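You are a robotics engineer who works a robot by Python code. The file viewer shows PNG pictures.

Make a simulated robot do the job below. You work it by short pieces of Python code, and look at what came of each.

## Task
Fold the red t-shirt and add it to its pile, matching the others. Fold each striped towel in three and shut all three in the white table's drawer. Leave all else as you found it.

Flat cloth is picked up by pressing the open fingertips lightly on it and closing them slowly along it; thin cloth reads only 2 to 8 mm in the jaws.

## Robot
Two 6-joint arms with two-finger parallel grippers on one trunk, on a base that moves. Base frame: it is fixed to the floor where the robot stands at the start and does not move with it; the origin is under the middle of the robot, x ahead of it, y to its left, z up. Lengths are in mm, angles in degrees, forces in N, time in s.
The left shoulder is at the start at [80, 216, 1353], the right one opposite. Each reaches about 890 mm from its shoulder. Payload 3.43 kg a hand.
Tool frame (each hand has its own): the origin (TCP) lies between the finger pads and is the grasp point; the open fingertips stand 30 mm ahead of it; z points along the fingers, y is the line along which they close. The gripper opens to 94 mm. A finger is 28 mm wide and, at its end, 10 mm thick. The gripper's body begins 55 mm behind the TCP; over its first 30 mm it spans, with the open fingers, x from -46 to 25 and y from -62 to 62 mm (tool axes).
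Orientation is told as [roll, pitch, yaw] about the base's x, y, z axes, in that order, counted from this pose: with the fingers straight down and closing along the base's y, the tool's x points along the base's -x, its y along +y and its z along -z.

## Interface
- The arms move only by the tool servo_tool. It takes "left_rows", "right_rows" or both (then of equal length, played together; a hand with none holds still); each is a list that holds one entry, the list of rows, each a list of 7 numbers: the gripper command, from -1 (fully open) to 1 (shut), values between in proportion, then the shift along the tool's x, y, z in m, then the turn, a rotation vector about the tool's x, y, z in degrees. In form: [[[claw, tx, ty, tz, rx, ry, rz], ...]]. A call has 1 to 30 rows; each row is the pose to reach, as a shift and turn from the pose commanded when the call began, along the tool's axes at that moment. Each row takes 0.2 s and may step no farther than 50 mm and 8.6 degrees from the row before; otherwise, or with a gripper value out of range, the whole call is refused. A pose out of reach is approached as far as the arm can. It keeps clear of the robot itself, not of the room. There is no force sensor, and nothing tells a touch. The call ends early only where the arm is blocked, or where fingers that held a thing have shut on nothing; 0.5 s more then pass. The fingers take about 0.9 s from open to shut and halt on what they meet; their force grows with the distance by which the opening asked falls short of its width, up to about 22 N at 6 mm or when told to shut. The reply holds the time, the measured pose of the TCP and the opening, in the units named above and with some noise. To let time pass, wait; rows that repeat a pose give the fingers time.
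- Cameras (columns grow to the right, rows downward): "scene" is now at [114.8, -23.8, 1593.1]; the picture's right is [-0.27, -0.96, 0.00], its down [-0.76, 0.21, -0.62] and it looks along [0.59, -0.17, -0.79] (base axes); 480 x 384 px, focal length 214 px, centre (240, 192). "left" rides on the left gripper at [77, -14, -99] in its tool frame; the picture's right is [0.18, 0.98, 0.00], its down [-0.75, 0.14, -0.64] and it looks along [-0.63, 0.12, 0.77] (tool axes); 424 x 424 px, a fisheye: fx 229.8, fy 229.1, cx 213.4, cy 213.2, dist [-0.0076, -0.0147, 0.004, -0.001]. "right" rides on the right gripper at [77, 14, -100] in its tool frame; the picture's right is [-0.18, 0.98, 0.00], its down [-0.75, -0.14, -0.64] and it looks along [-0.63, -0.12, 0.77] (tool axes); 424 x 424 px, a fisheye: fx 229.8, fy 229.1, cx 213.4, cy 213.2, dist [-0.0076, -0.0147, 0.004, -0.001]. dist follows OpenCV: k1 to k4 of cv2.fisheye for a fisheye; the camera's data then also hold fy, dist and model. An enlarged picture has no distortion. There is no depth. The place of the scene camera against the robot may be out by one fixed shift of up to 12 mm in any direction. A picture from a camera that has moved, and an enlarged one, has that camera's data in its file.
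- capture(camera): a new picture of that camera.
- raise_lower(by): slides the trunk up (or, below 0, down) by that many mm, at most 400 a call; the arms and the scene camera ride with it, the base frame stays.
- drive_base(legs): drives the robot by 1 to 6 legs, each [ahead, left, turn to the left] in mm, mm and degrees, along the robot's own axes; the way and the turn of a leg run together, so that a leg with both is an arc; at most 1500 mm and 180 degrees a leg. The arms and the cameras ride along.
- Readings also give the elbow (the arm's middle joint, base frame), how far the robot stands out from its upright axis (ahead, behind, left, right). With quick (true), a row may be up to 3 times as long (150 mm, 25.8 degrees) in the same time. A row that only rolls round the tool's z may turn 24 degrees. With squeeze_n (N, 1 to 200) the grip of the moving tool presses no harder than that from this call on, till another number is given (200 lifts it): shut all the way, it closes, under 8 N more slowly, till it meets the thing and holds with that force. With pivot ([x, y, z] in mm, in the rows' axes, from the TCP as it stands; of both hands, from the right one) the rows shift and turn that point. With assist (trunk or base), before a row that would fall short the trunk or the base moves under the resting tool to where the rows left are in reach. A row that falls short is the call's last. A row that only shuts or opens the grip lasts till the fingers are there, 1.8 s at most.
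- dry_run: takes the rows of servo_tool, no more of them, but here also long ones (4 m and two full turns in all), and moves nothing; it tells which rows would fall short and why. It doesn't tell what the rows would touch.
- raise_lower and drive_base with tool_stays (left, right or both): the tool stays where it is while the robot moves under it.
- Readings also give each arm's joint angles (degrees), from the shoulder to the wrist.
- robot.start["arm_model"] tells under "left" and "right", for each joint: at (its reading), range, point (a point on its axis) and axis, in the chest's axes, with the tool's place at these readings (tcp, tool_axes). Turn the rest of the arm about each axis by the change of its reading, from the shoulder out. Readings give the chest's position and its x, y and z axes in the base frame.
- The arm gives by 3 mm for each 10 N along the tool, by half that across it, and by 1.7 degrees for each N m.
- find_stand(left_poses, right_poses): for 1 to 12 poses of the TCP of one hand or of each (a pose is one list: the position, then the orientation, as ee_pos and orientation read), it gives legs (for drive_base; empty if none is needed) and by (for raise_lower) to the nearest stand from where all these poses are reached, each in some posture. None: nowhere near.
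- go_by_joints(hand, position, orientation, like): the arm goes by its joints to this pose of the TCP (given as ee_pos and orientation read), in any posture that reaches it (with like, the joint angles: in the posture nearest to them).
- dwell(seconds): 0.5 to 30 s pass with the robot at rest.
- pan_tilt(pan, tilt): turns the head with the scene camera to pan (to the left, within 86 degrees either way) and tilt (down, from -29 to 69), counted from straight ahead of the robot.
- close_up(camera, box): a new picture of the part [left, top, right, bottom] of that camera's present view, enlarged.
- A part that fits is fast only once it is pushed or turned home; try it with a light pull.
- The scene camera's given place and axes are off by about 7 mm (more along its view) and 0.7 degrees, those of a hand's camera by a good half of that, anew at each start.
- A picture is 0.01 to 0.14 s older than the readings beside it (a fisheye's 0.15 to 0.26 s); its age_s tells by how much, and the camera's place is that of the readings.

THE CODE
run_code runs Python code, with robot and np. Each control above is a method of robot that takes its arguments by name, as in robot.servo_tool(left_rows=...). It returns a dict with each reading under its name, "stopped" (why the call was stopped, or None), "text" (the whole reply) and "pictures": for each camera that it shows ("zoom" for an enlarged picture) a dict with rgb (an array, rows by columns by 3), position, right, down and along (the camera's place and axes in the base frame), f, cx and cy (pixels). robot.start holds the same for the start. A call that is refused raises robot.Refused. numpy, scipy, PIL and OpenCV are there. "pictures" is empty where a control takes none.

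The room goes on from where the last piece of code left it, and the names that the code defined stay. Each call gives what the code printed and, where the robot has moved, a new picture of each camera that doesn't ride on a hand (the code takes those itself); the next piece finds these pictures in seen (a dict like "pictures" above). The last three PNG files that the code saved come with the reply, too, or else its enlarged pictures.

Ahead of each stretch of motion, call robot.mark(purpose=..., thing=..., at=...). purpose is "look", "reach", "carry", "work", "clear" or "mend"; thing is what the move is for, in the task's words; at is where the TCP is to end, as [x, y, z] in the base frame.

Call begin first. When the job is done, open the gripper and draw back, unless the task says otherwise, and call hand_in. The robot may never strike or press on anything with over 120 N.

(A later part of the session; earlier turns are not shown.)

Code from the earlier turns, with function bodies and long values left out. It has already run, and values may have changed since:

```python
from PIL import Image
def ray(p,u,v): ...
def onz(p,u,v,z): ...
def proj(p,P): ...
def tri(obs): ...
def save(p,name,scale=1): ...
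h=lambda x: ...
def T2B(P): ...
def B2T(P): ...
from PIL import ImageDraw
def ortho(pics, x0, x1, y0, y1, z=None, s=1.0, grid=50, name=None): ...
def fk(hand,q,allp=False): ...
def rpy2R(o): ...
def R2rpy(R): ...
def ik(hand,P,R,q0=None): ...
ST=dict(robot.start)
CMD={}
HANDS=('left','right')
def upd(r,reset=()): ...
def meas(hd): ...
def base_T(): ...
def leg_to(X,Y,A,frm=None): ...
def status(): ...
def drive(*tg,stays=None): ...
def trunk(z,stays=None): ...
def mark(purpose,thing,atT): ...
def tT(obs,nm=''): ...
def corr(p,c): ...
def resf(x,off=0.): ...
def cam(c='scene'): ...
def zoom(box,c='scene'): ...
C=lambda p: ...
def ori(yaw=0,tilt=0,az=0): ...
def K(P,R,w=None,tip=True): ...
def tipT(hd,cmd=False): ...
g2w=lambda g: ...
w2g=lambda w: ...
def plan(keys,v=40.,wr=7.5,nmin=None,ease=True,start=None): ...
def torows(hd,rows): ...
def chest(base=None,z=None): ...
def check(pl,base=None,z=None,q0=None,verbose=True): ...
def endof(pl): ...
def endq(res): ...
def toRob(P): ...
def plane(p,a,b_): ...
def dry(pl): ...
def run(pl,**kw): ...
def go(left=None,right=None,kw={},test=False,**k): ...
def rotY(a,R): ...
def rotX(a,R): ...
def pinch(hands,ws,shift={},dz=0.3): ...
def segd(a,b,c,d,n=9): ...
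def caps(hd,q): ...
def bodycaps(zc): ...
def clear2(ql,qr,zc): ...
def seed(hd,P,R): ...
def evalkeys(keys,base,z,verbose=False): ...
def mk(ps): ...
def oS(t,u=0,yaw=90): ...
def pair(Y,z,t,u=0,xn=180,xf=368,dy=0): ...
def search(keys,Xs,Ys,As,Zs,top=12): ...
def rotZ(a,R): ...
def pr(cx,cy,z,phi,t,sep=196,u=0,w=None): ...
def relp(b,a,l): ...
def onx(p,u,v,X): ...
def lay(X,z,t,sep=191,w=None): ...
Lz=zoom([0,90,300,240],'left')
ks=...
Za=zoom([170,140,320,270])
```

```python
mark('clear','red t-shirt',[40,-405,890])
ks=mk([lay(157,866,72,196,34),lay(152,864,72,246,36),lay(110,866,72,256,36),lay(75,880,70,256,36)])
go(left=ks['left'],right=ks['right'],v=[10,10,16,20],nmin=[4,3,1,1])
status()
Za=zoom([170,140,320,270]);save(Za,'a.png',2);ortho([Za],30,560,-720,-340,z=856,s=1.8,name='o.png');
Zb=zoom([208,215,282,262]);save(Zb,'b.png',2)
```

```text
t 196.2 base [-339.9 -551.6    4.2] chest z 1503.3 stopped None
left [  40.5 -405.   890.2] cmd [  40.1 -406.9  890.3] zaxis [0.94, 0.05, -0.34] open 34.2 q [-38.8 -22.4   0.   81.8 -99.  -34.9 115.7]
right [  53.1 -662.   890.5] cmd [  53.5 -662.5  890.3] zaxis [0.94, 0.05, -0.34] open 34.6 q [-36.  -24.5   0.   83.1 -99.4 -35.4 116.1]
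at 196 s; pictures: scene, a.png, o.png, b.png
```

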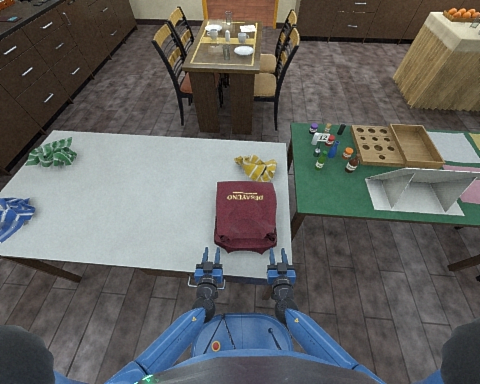

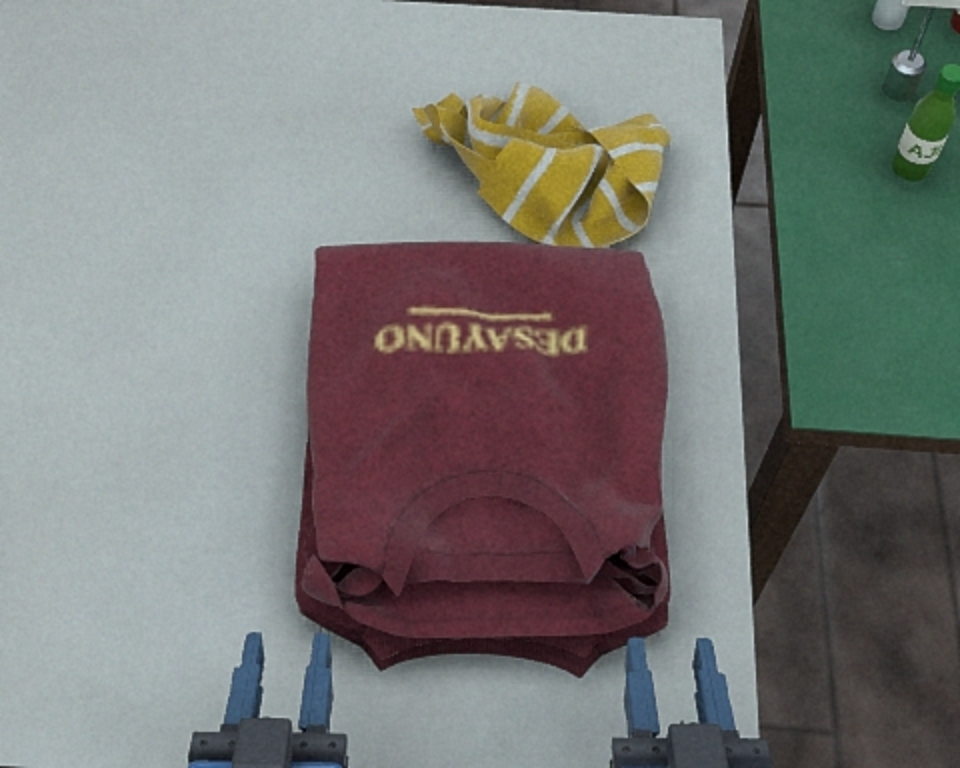

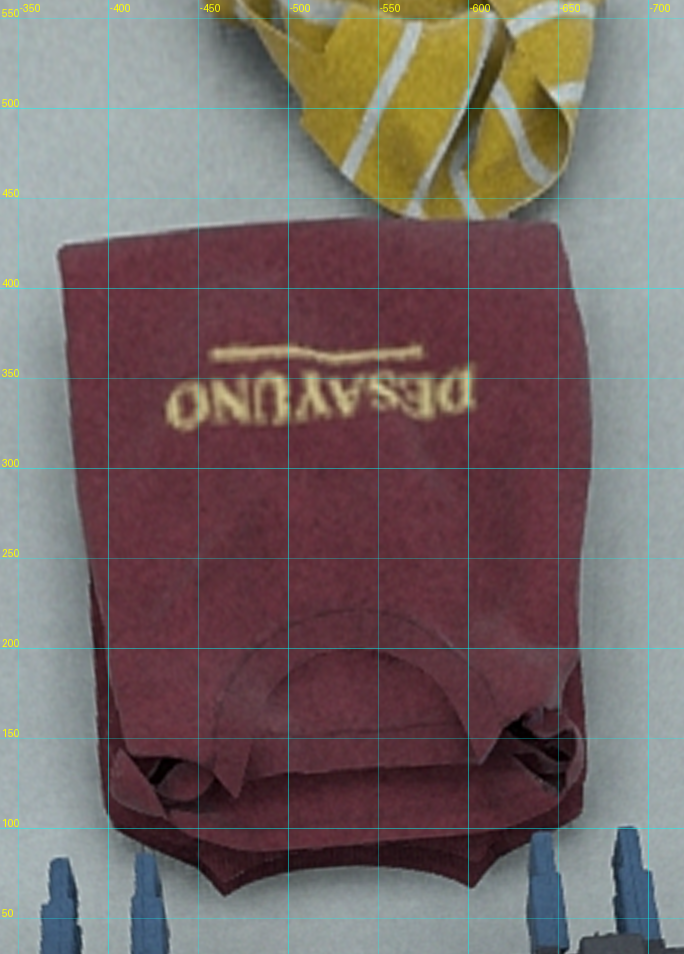

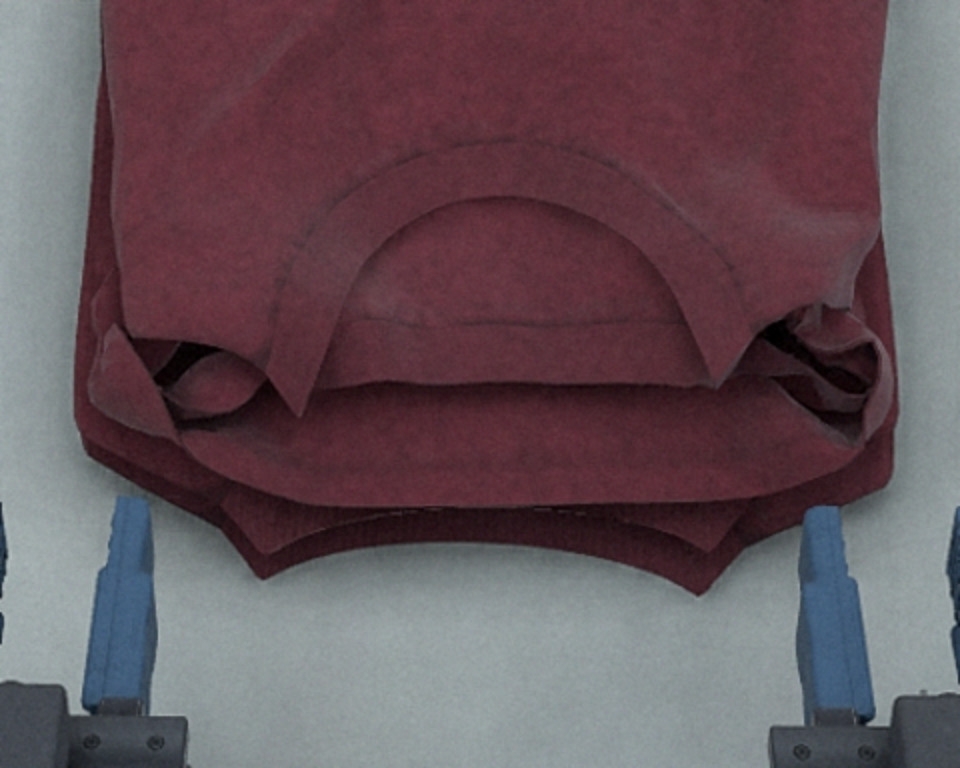

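```python
Lz=zoom([0,90,260,220],'left');Rz=zoom([170,90,424,220],'right');save(Lz,'l.png',2);save(Rz,'r.png',2)
```

```text
at 196 s; pictures: l.png, r.png
```

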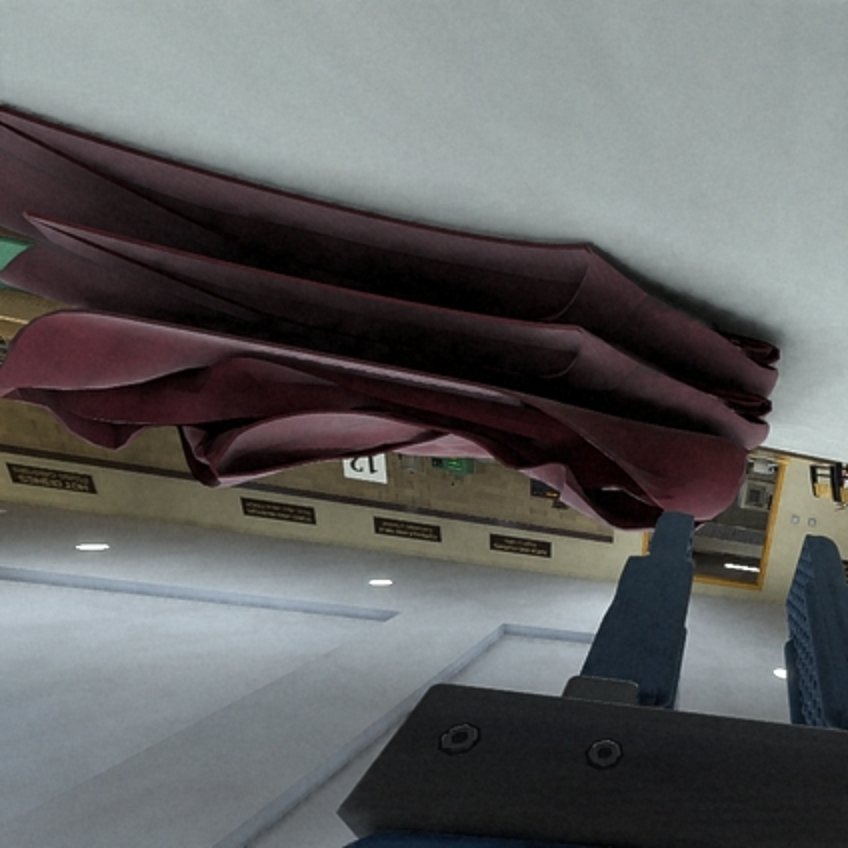

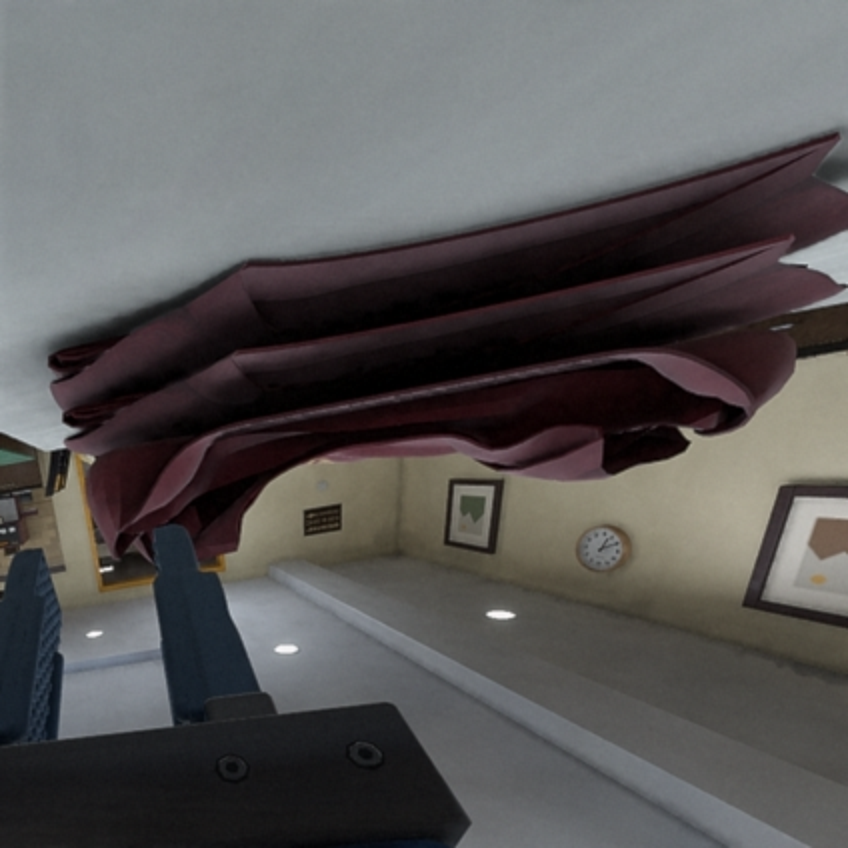

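```python
def epi(src,pts,dst,zs,name,sc=2,flip=False):
    im=Image.fromarray(dst['rgb']);im=im.resize((im.width*sc,im.height*sc),Image.BICUBIC);d=ImageDraw.Draw(im)
    cols=['yellow','cyan','lime','orange','white','magenta','red']
    for k,(u,v) in enumerate(pts):
        for z in zs:
            q=(proj(dst,onz(src,h(u),h(v),z))[0]+.5)*sc-.5
            d.ellipse([q[0]-2,q[1]-2,q[0]+2,q[1]+2],fill=cols[k%7]);d.text((q[0]+4,q[1]-5),str(z),fill=cols[k%7])
    im.save(name)
pts=[(300,415),(716,388),(130,338),(850,308),(90,395),(500,383)]
epi(Zb,pts,Lz,range(850,901,10),'l.png');epi(Zb,pts,Rz,range(850,901,10),'r.png')
```

```text
at 196 s; pictures: l.png, r.png
```

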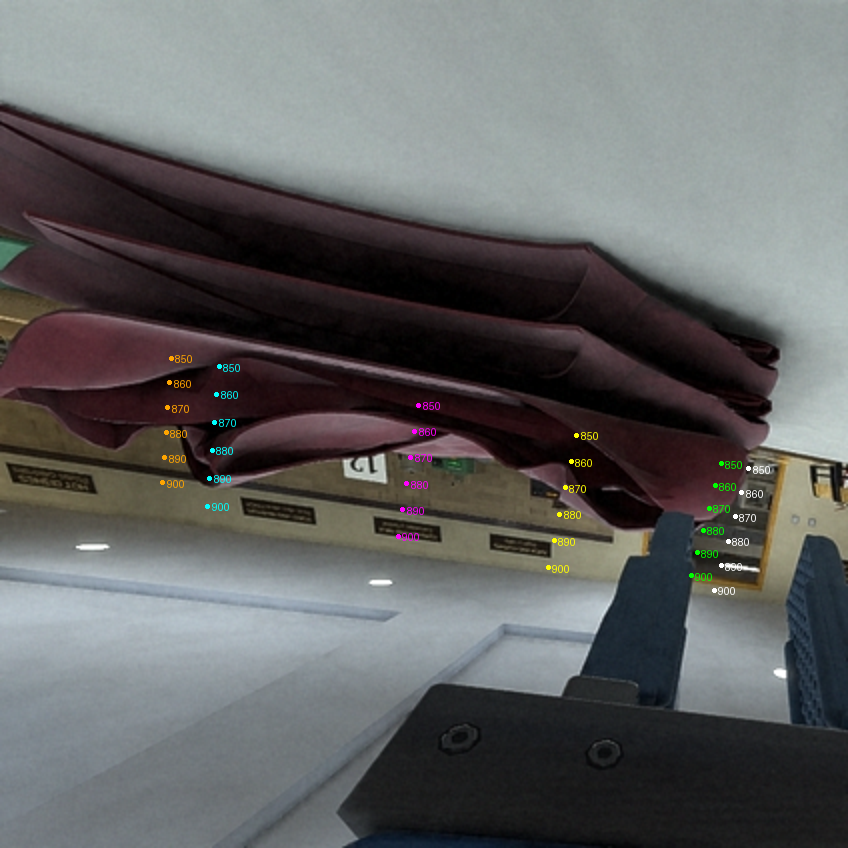

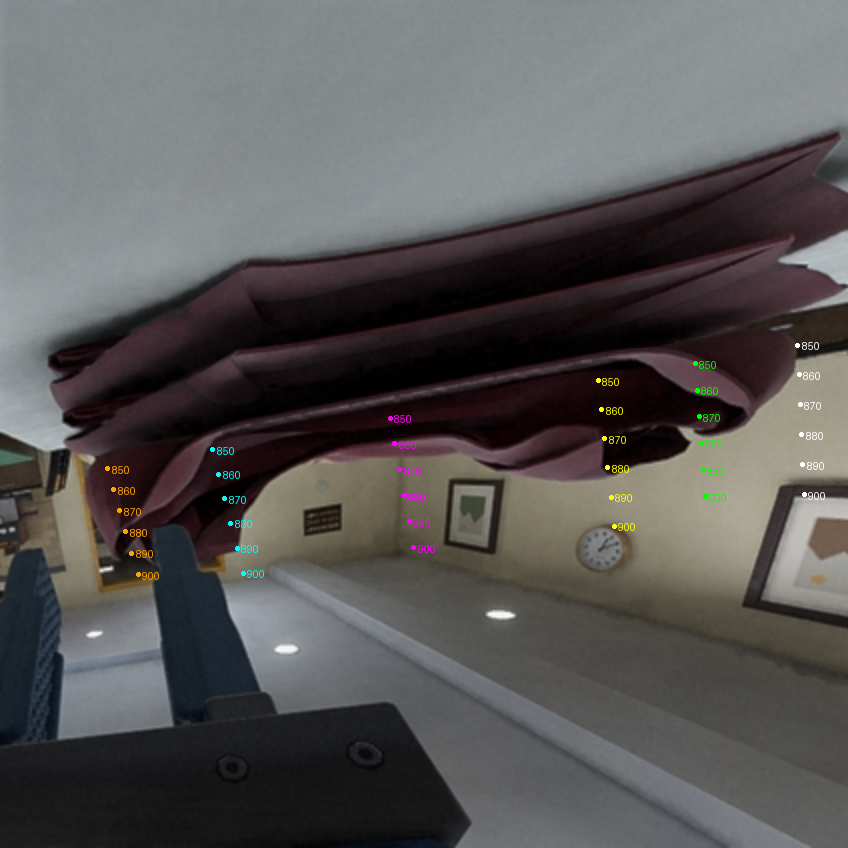

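```python
print(B2T(onz(Zb,h(300),h(415),864)),B2T(onz(Zb,h(716),h(388),891)))
mark('mend','red t-shirt',[106,-463,890])
oa=ori(-13,48,-13);ob=ori(19,48,19)
go(left=[K([82,-440,900],ori(-5,58,-5),30),K([108,-466,890],oa,30),K([130,-471,867],oa,30)],right=[K([88,-640,915],ori(11,58,11),30),K([112,-615,906],ob,30),K([136,-607,882],ob,30)],v=[25,20,12])
status()
L6=cam('left');R6=cam('right');save(L6,'l.png',2);save(R6,'r.png',2);Zb=zoom([208,215,282,262]);save(Zb,'b.png',2)
```

```text
[ 113.3 -472.7  864. ] [ 120.7 -604.4  891. ]
t 198.7 base [-339.9 -551.6    4.2] chest z 1503.3 stopped None
left [ 109.  -464.7  887.7] cmd [ 108.3 -466.   887.1] zaxis [0.73, -0.16, -0.67] open 28.3 q [-27.6 -12.3   0.   87.5 -16.1 -28.5  21.1]
right [ 114.2 -613.8  901.8] cmd [ 114.9 -614.3  902.1] zaxis [0.7, 0.24, -0.67] open 31.5 q [-20.  -16.7   0.   93.8  -8.6 -29.4  11.3]
at 199 s; pictures: scene, l.png, r.png, b.png
```

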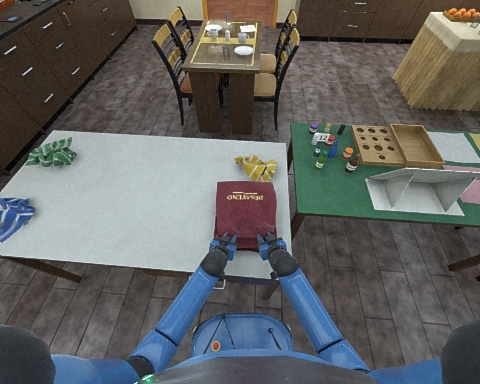

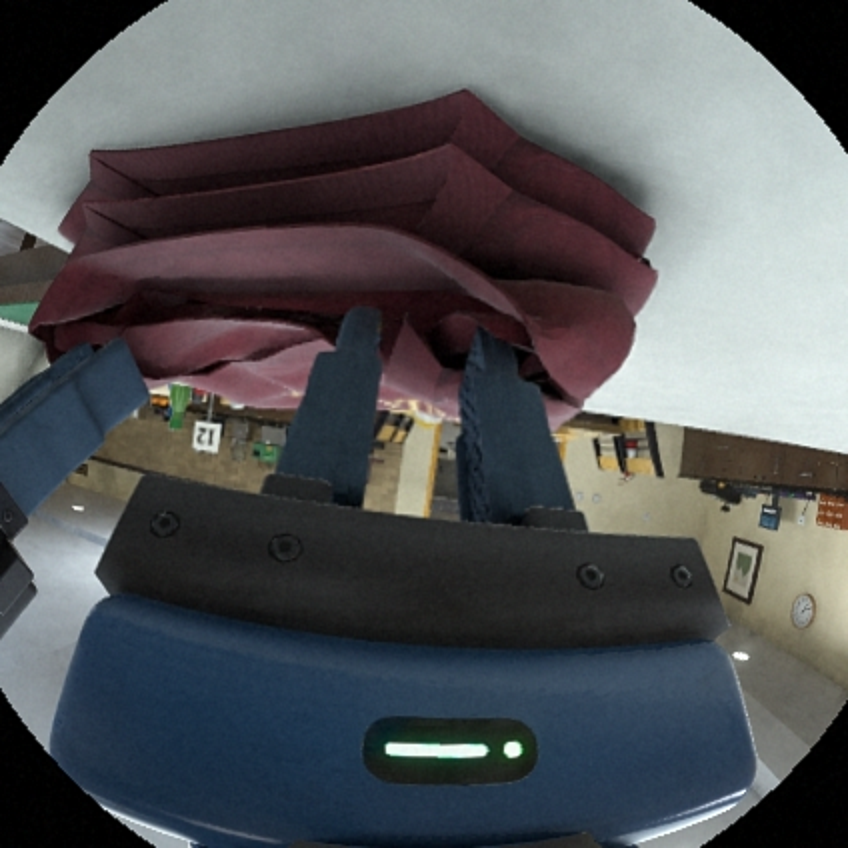

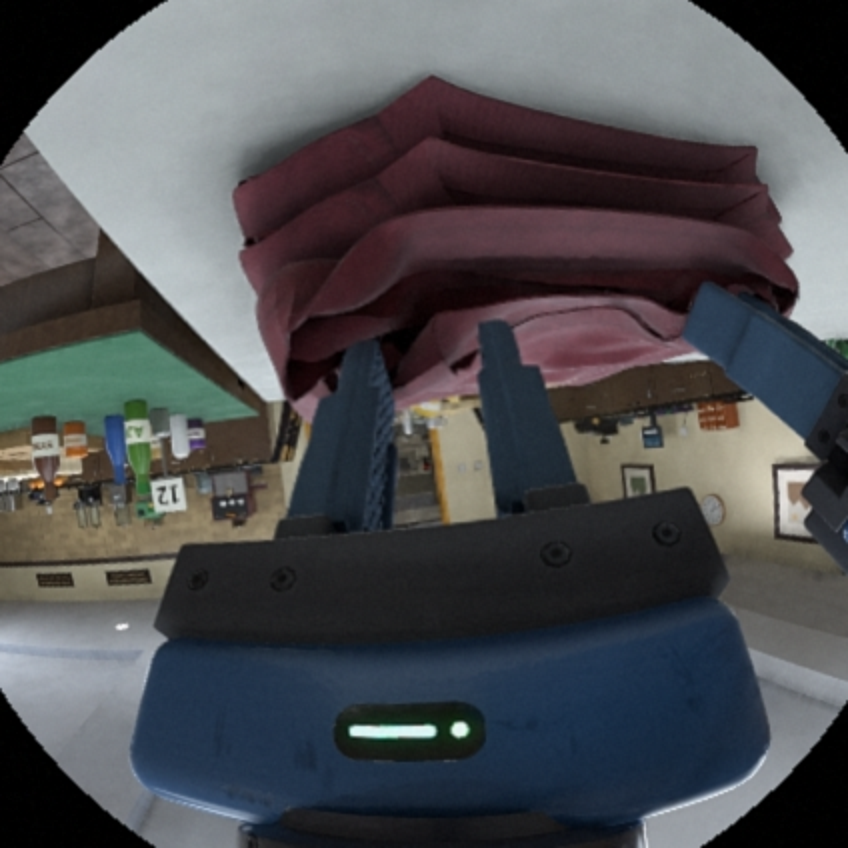

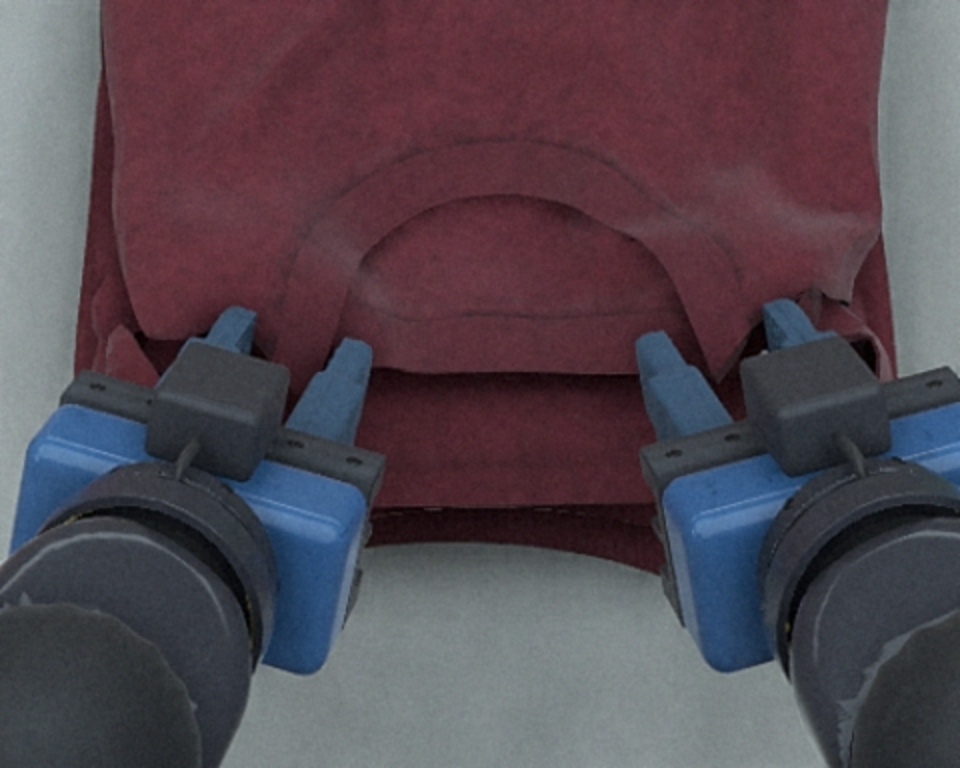

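```python
pl={hd:[(CMD[hd][0]+np.array([0,0,-1.]*1)*(k+1),CMD[hd][1],w2g(w)) for k,w in enumerate([22,14,6,0,0])] for hd in HANDS};run(pl)
print(ST['left_opening'],ST['right_opening'])
go(left=[K([124,-470,890],oa),K([100,-469,898],oa),K([86,-469,880],oa)],right=[K([130,-608,895],ob),K([106,-611,902],ob),K([92,-612,884],ob)],v=10)
status()
L6=cam('left');R6=cam('right');save(R6,'r.png',2);Za=zoom([170,140,320,270]);save(Za,'a.png',2);ortho([Za],30,560,-720,-340,z=858,s=1.8,name='o.png');
```

```text
2.6 1.9
t 203.5 base [-339.9 -551.6    4.2] chest z 1503.3 stopped None
left [  64.6 -463.1  900.5] cmd [  64.3 -464.   900.1] zaxis [0.73, -0.16, -0.67] open 2.6 q [-31.8 -19.1   0.   95.4 -21.3 -30.8  28.2]
right [  70.3 -618.4  904.4] cmd [  70.9 -619.3  904.1] zaxis [0.7, 0.24, -0.67] open 1.9 q [-24.2 -22.9   0.   98.7 -15.3 -29.   20.1]
at 204 s; pictures: scene, r.png, a.png, o.png
```

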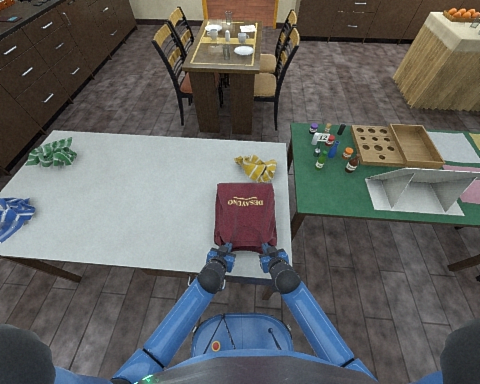

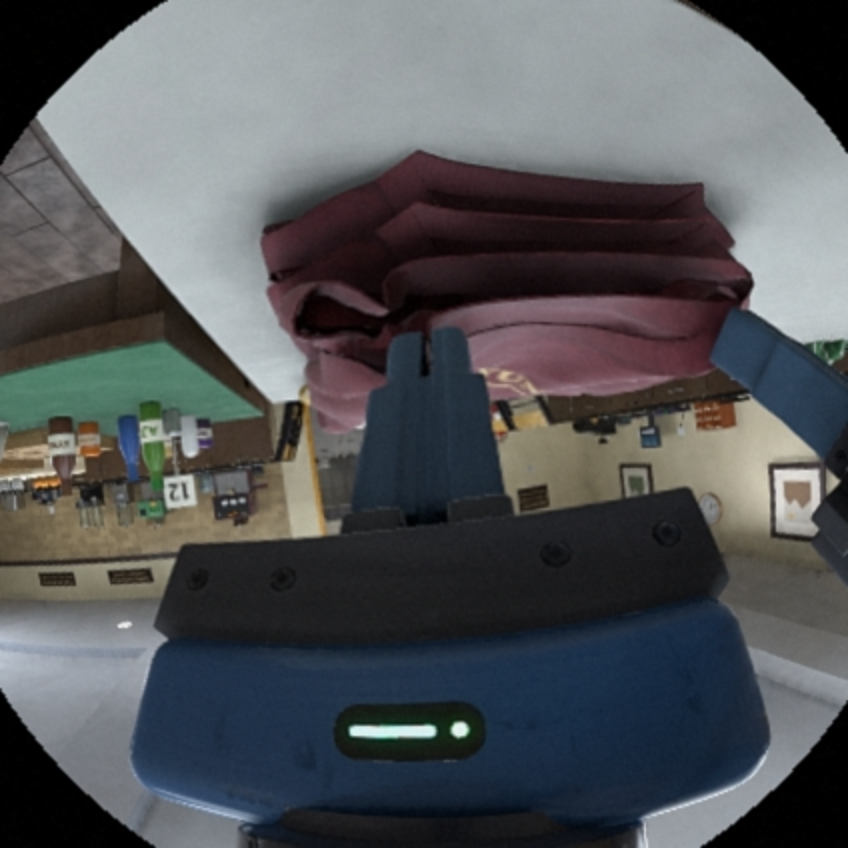

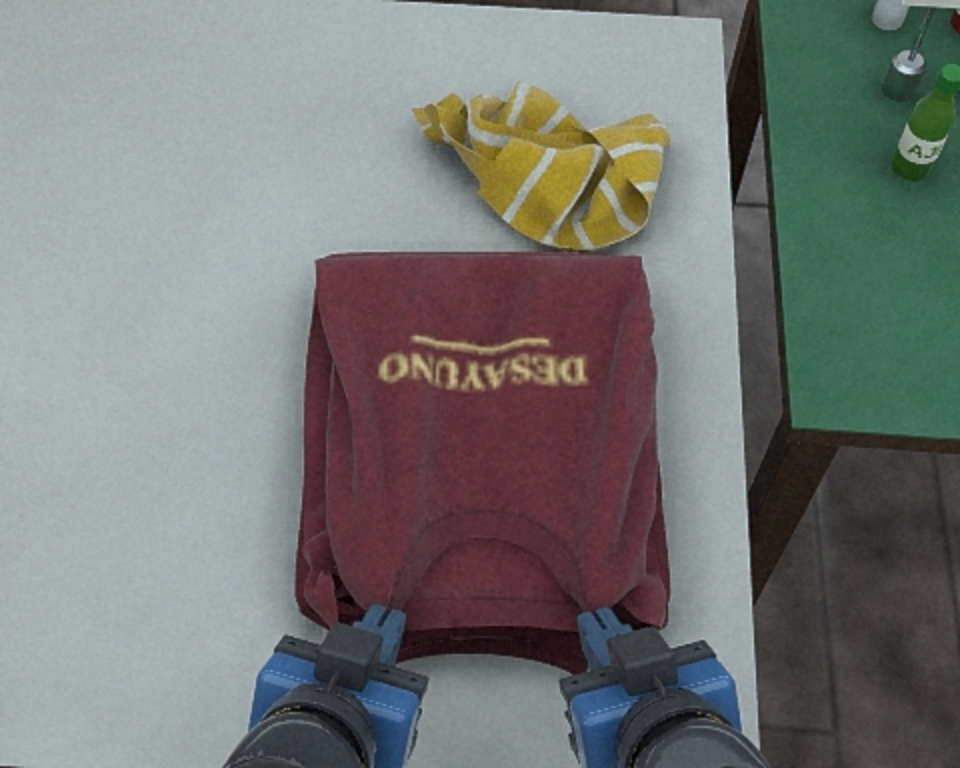

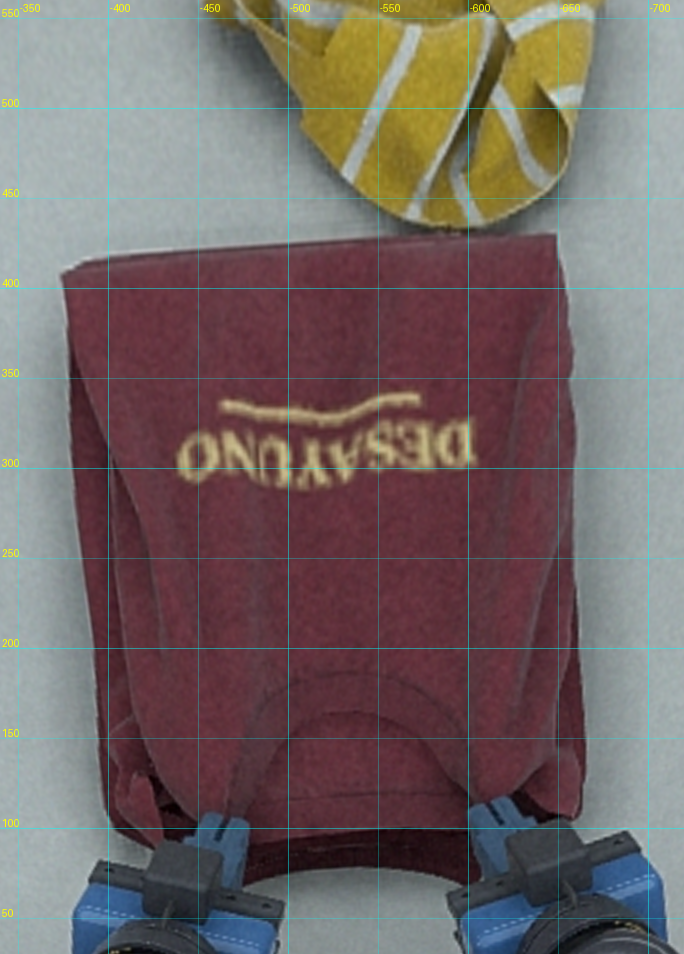

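```python
mark('clear','red t-shirt',[30,-440,930])
go(left=[K([83,-468,862],oa),K([82,-468,862],oa,26),K([55,-455,885],oa,30),K([45,-440,905],oa,30)],right=[K([90,-613,866],ob),K([89,-613,866],ob,26),K([60,-626,889],ob,30),K([50,-640,909],ob,30)],v=[10,10,20,25],nmin=[1,4,1,1])
status()
Za=zoom([170,140,320,270]);save(Za,'a.png',2);ortho([Za],30,560,-720,-340,z=858,s=1.8,name='o.png');
Lz=zoom([0,60,330,230],'left');save(Lz,'l.png',2)
```

```text
t 207.3 base [-339.9 -551.6    4.2] chest z 1503.3 stopped None
left [  23.6 -434.   924.6] cmd [  23.3 -435.   925.1] zaxis [0.72, -0.17, -0.67] open 30.6 q [-29.4 -27.7   0.  105.5 -17.1 -31.5  22.6]
right [  28.5 -646.4  929.6] cmd [  28.9 -647.3  929.1] zaxis [0.7, 0.24, -0.67] open 30.1 q [-22.4 -31.7   0.  108.4 -12.3 -29.4  16.1]
at 207 s; pictures: scene, a.png, o.png, l.png
```

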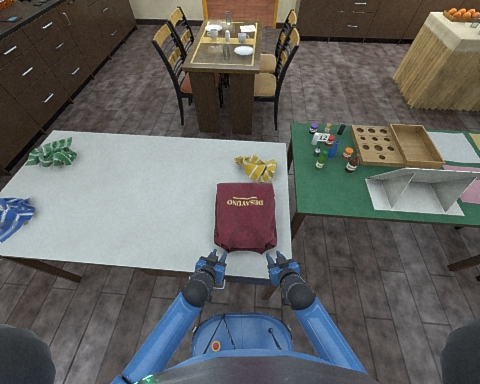

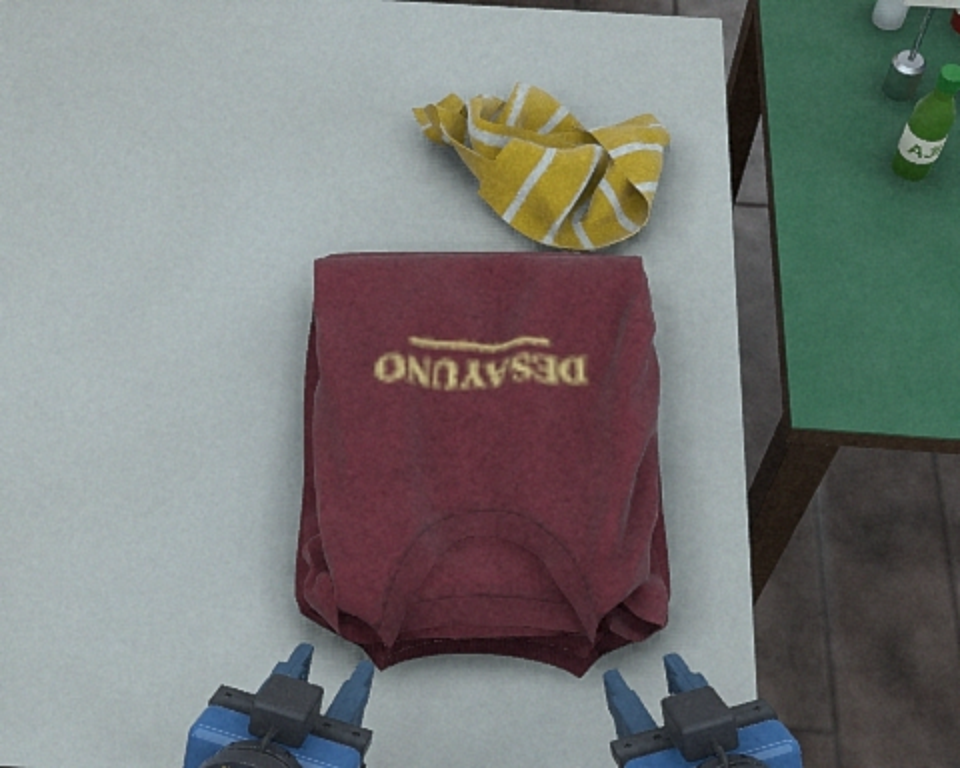

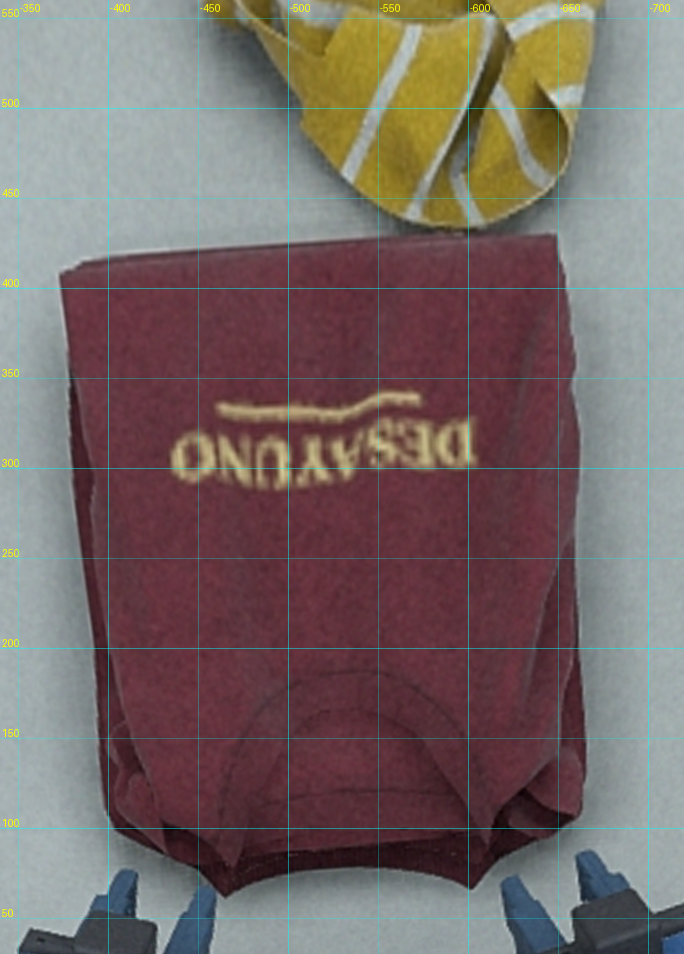

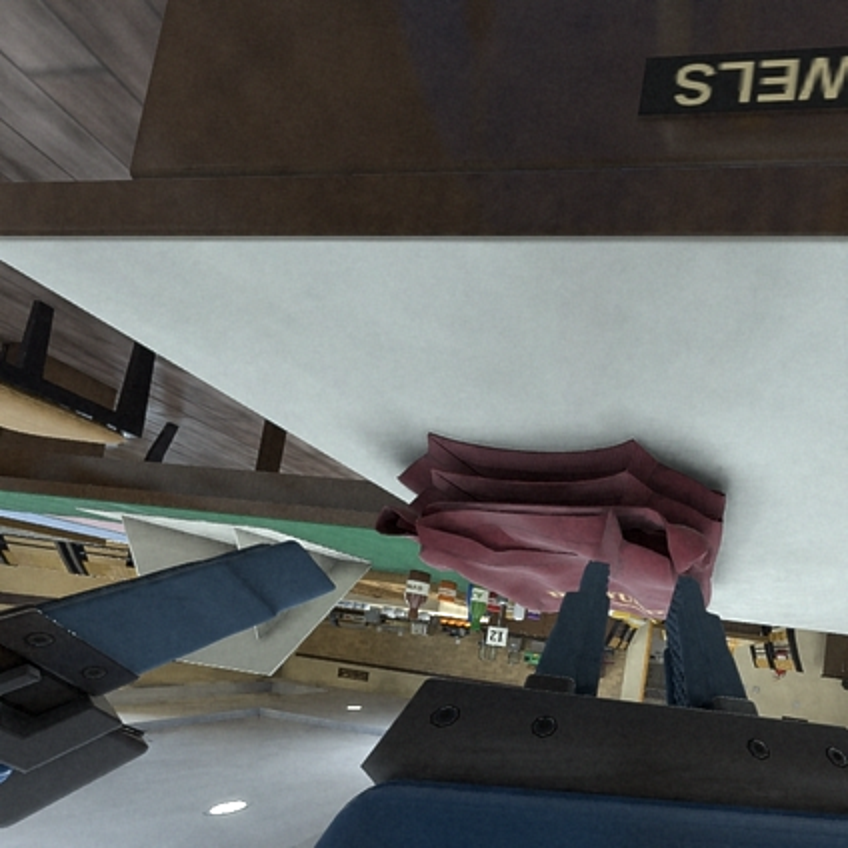

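```python
status()
import inspect
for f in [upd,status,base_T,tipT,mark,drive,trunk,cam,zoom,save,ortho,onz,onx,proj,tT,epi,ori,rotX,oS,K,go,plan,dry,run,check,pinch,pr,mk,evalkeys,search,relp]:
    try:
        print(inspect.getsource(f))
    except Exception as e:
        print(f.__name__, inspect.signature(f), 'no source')
```

```text
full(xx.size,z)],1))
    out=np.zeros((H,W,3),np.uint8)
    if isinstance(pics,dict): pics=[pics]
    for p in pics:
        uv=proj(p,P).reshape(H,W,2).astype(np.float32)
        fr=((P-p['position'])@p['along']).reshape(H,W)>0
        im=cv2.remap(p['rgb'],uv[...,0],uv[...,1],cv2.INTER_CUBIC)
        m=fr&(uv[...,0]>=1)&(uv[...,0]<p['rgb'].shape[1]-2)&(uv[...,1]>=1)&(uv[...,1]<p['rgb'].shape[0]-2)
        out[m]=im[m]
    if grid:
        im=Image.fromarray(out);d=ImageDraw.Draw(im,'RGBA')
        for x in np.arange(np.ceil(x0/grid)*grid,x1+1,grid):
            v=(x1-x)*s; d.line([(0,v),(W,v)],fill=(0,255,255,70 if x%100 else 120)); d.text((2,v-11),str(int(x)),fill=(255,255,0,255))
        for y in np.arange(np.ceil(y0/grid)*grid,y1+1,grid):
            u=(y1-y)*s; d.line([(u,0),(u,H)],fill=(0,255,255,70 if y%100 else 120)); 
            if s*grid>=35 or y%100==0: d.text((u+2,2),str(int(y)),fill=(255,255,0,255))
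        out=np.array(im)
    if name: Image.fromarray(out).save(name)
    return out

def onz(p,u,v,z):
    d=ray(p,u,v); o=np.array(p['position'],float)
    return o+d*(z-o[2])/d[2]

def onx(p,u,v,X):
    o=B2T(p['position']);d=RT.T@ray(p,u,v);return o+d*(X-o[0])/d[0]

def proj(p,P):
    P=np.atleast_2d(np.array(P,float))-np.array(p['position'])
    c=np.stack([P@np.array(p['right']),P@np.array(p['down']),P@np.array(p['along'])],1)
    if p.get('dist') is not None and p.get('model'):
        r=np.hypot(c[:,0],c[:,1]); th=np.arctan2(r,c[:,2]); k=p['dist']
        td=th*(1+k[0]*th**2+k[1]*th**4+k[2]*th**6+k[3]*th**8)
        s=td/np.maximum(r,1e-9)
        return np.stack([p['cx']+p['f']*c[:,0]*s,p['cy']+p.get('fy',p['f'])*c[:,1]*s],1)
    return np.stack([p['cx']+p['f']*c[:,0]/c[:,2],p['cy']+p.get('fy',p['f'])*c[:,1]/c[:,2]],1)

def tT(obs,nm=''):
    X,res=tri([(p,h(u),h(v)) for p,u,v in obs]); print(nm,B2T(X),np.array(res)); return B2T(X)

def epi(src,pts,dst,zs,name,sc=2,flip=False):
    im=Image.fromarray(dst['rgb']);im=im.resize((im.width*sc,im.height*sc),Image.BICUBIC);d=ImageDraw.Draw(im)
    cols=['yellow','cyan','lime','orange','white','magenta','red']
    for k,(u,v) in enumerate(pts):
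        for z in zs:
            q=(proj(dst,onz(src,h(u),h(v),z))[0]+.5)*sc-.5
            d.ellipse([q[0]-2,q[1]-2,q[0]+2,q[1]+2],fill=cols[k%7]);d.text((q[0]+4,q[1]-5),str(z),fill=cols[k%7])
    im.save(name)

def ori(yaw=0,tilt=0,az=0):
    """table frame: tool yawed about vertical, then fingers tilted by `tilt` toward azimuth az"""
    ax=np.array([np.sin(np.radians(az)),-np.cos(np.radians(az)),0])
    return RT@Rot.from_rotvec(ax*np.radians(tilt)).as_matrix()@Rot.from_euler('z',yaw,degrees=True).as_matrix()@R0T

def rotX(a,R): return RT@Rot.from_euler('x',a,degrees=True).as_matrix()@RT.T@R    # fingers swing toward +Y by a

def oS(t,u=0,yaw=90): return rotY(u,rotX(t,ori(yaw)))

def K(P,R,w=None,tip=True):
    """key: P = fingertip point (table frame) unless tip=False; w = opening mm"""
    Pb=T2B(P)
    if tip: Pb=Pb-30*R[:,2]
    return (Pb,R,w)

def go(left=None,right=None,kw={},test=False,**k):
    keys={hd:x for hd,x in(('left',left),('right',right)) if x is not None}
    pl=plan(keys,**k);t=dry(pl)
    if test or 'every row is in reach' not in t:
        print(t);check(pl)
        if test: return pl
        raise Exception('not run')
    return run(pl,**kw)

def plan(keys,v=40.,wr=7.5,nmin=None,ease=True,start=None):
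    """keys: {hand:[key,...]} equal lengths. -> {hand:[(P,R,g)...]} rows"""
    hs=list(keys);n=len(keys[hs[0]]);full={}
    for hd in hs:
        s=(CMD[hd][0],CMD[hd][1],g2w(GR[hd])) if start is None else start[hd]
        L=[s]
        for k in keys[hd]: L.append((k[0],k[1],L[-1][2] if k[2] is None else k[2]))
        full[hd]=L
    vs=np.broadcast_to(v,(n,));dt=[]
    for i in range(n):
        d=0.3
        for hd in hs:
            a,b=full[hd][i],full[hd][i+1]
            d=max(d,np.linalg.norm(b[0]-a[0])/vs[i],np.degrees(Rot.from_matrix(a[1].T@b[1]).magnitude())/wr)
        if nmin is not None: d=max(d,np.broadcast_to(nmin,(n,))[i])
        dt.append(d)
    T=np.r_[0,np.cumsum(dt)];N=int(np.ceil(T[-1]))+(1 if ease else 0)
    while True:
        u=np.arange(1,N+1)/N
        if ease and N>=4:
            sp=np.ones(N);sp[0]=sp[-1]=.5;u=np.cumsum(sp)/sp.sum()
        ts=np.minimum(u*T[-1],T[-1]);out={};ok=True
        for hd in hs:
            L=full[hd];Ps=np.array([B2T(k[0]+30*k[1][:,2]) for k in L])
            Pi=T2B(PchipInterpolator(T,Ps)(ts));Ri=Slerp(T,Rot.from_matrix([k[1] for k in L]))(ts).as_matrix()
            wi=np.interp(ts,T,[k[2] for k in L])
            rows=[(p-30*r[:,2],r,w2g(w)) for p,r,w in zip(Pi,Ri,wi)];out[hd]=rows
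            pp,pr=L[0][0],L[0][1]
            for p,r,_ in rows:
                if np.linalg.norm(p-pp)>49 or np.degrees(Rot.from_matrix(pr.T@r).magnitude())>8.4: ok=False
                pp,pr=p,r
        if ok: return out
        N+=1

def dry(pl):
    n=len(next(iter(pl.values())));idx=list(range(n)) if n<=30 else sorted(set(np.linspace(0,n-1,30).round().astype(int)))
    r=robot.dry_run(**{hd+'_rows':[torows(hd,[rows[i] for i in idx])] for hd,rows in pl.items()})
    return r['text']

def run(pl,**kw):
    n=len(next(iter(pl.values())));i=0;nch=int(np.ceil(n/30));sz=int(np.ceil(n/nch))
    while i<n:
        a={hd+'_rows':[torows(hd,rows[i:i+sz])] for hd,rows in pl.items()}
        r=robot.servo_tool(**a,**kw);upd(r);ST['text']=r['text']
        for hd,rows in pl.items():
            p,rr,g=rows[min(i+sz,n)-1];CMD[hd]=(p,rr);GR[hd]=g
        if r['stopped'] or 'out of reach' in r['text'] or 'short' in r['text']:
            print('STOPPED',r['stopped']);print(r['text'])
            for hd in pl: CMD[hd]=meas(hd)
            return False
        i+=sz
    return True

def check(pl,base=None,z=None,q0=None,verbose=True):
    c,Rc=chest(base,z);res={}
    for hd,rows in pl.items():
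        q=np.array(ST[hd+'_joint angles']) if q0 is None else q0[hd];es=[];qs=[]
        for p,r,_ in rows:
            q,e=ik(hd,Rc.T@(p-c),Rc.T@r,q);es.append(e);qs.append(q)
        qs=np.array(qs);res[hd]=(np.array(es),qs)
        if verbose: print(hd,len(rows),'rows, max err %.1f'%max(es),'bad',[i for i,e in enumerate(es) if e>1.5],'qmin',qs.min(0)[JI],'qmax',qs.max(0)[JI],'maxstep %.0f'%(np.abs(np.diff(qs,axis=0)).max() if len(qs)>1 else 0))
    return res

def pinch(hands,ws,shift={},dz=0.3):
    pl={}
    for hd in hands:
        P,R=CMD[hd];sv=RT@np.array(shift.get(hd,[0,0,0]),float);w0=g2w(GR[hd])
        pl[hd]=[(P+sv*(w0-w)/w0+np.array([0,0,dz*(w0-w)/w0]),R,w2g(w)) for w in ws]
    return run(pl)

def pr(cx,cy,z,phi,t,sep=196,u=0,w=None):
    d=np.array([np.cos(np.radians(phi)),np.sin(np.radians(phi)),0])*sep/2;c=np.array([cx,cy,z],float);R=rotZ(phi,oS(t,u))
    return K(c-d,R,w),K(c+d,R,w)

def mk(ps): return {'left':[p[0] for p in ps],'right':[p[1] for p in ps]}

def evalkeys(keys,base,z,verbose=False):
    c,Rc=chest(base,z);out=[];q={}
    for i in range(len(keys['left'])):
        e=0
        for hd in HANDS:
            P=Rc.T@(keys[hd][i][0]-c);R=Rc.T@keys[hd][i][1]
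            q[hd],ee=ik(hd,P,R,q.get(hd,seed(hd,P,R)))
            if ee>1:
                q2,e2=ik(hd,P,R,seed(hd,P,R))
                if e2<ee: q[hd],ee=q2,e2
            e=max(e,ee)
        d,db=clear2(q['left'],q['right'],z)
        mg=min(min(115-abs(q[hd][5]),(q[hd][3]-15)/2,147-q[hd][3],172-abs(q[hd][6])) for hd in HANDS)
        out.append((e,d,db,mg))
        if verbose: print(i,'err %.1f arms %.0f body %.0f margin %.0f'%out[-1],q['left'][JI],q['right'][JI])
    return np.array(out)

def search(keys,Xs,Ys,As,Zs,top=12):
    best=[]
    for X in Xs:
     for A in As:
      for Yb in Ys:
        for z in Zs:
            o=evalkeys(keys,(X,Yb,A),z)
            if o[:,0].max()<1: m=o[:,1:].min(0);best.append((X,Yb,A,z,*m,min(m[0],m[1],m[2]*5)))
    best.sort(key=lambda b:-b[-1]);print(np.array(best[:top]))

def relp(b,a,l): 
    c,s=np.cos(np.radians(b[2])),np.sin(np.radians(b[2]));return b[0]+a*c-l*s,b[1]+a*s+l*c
at 207 s; pictures: none, as the robot has not moved
```

```python
status()
p=cam('scene');save(p,'a.png',2)
l=cam('left');save(l,'b.png',2)
r=cam('right');save(r,'c.png',2)
```

```text
t 207.3 base [-339.9 -551.6    4.2] chest z 1503.3 stopped None
left [  23.6 -434.   924.6] cmd [  23.3 -435.   925.1] zaxis [0.72, -0.17, -0.67] open 30.6 q [-29.4 -27.7   0.  105.5 -17.1 -31.5  22.6]
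right [  28.5 -646.4  929.6] cmd [  28.9 -647.3  929.1] zaxis [0.7, 0.24, -0.67] open 30.1 q [-22.4 -31.7   0.  108.4 -12.3 -29.4  16.1]
(pics, x0, x1, y0, y1, z=None, s=1.0, grid=50, name=None)
at 207 s; pictures: a.png, b.png, c.png
```

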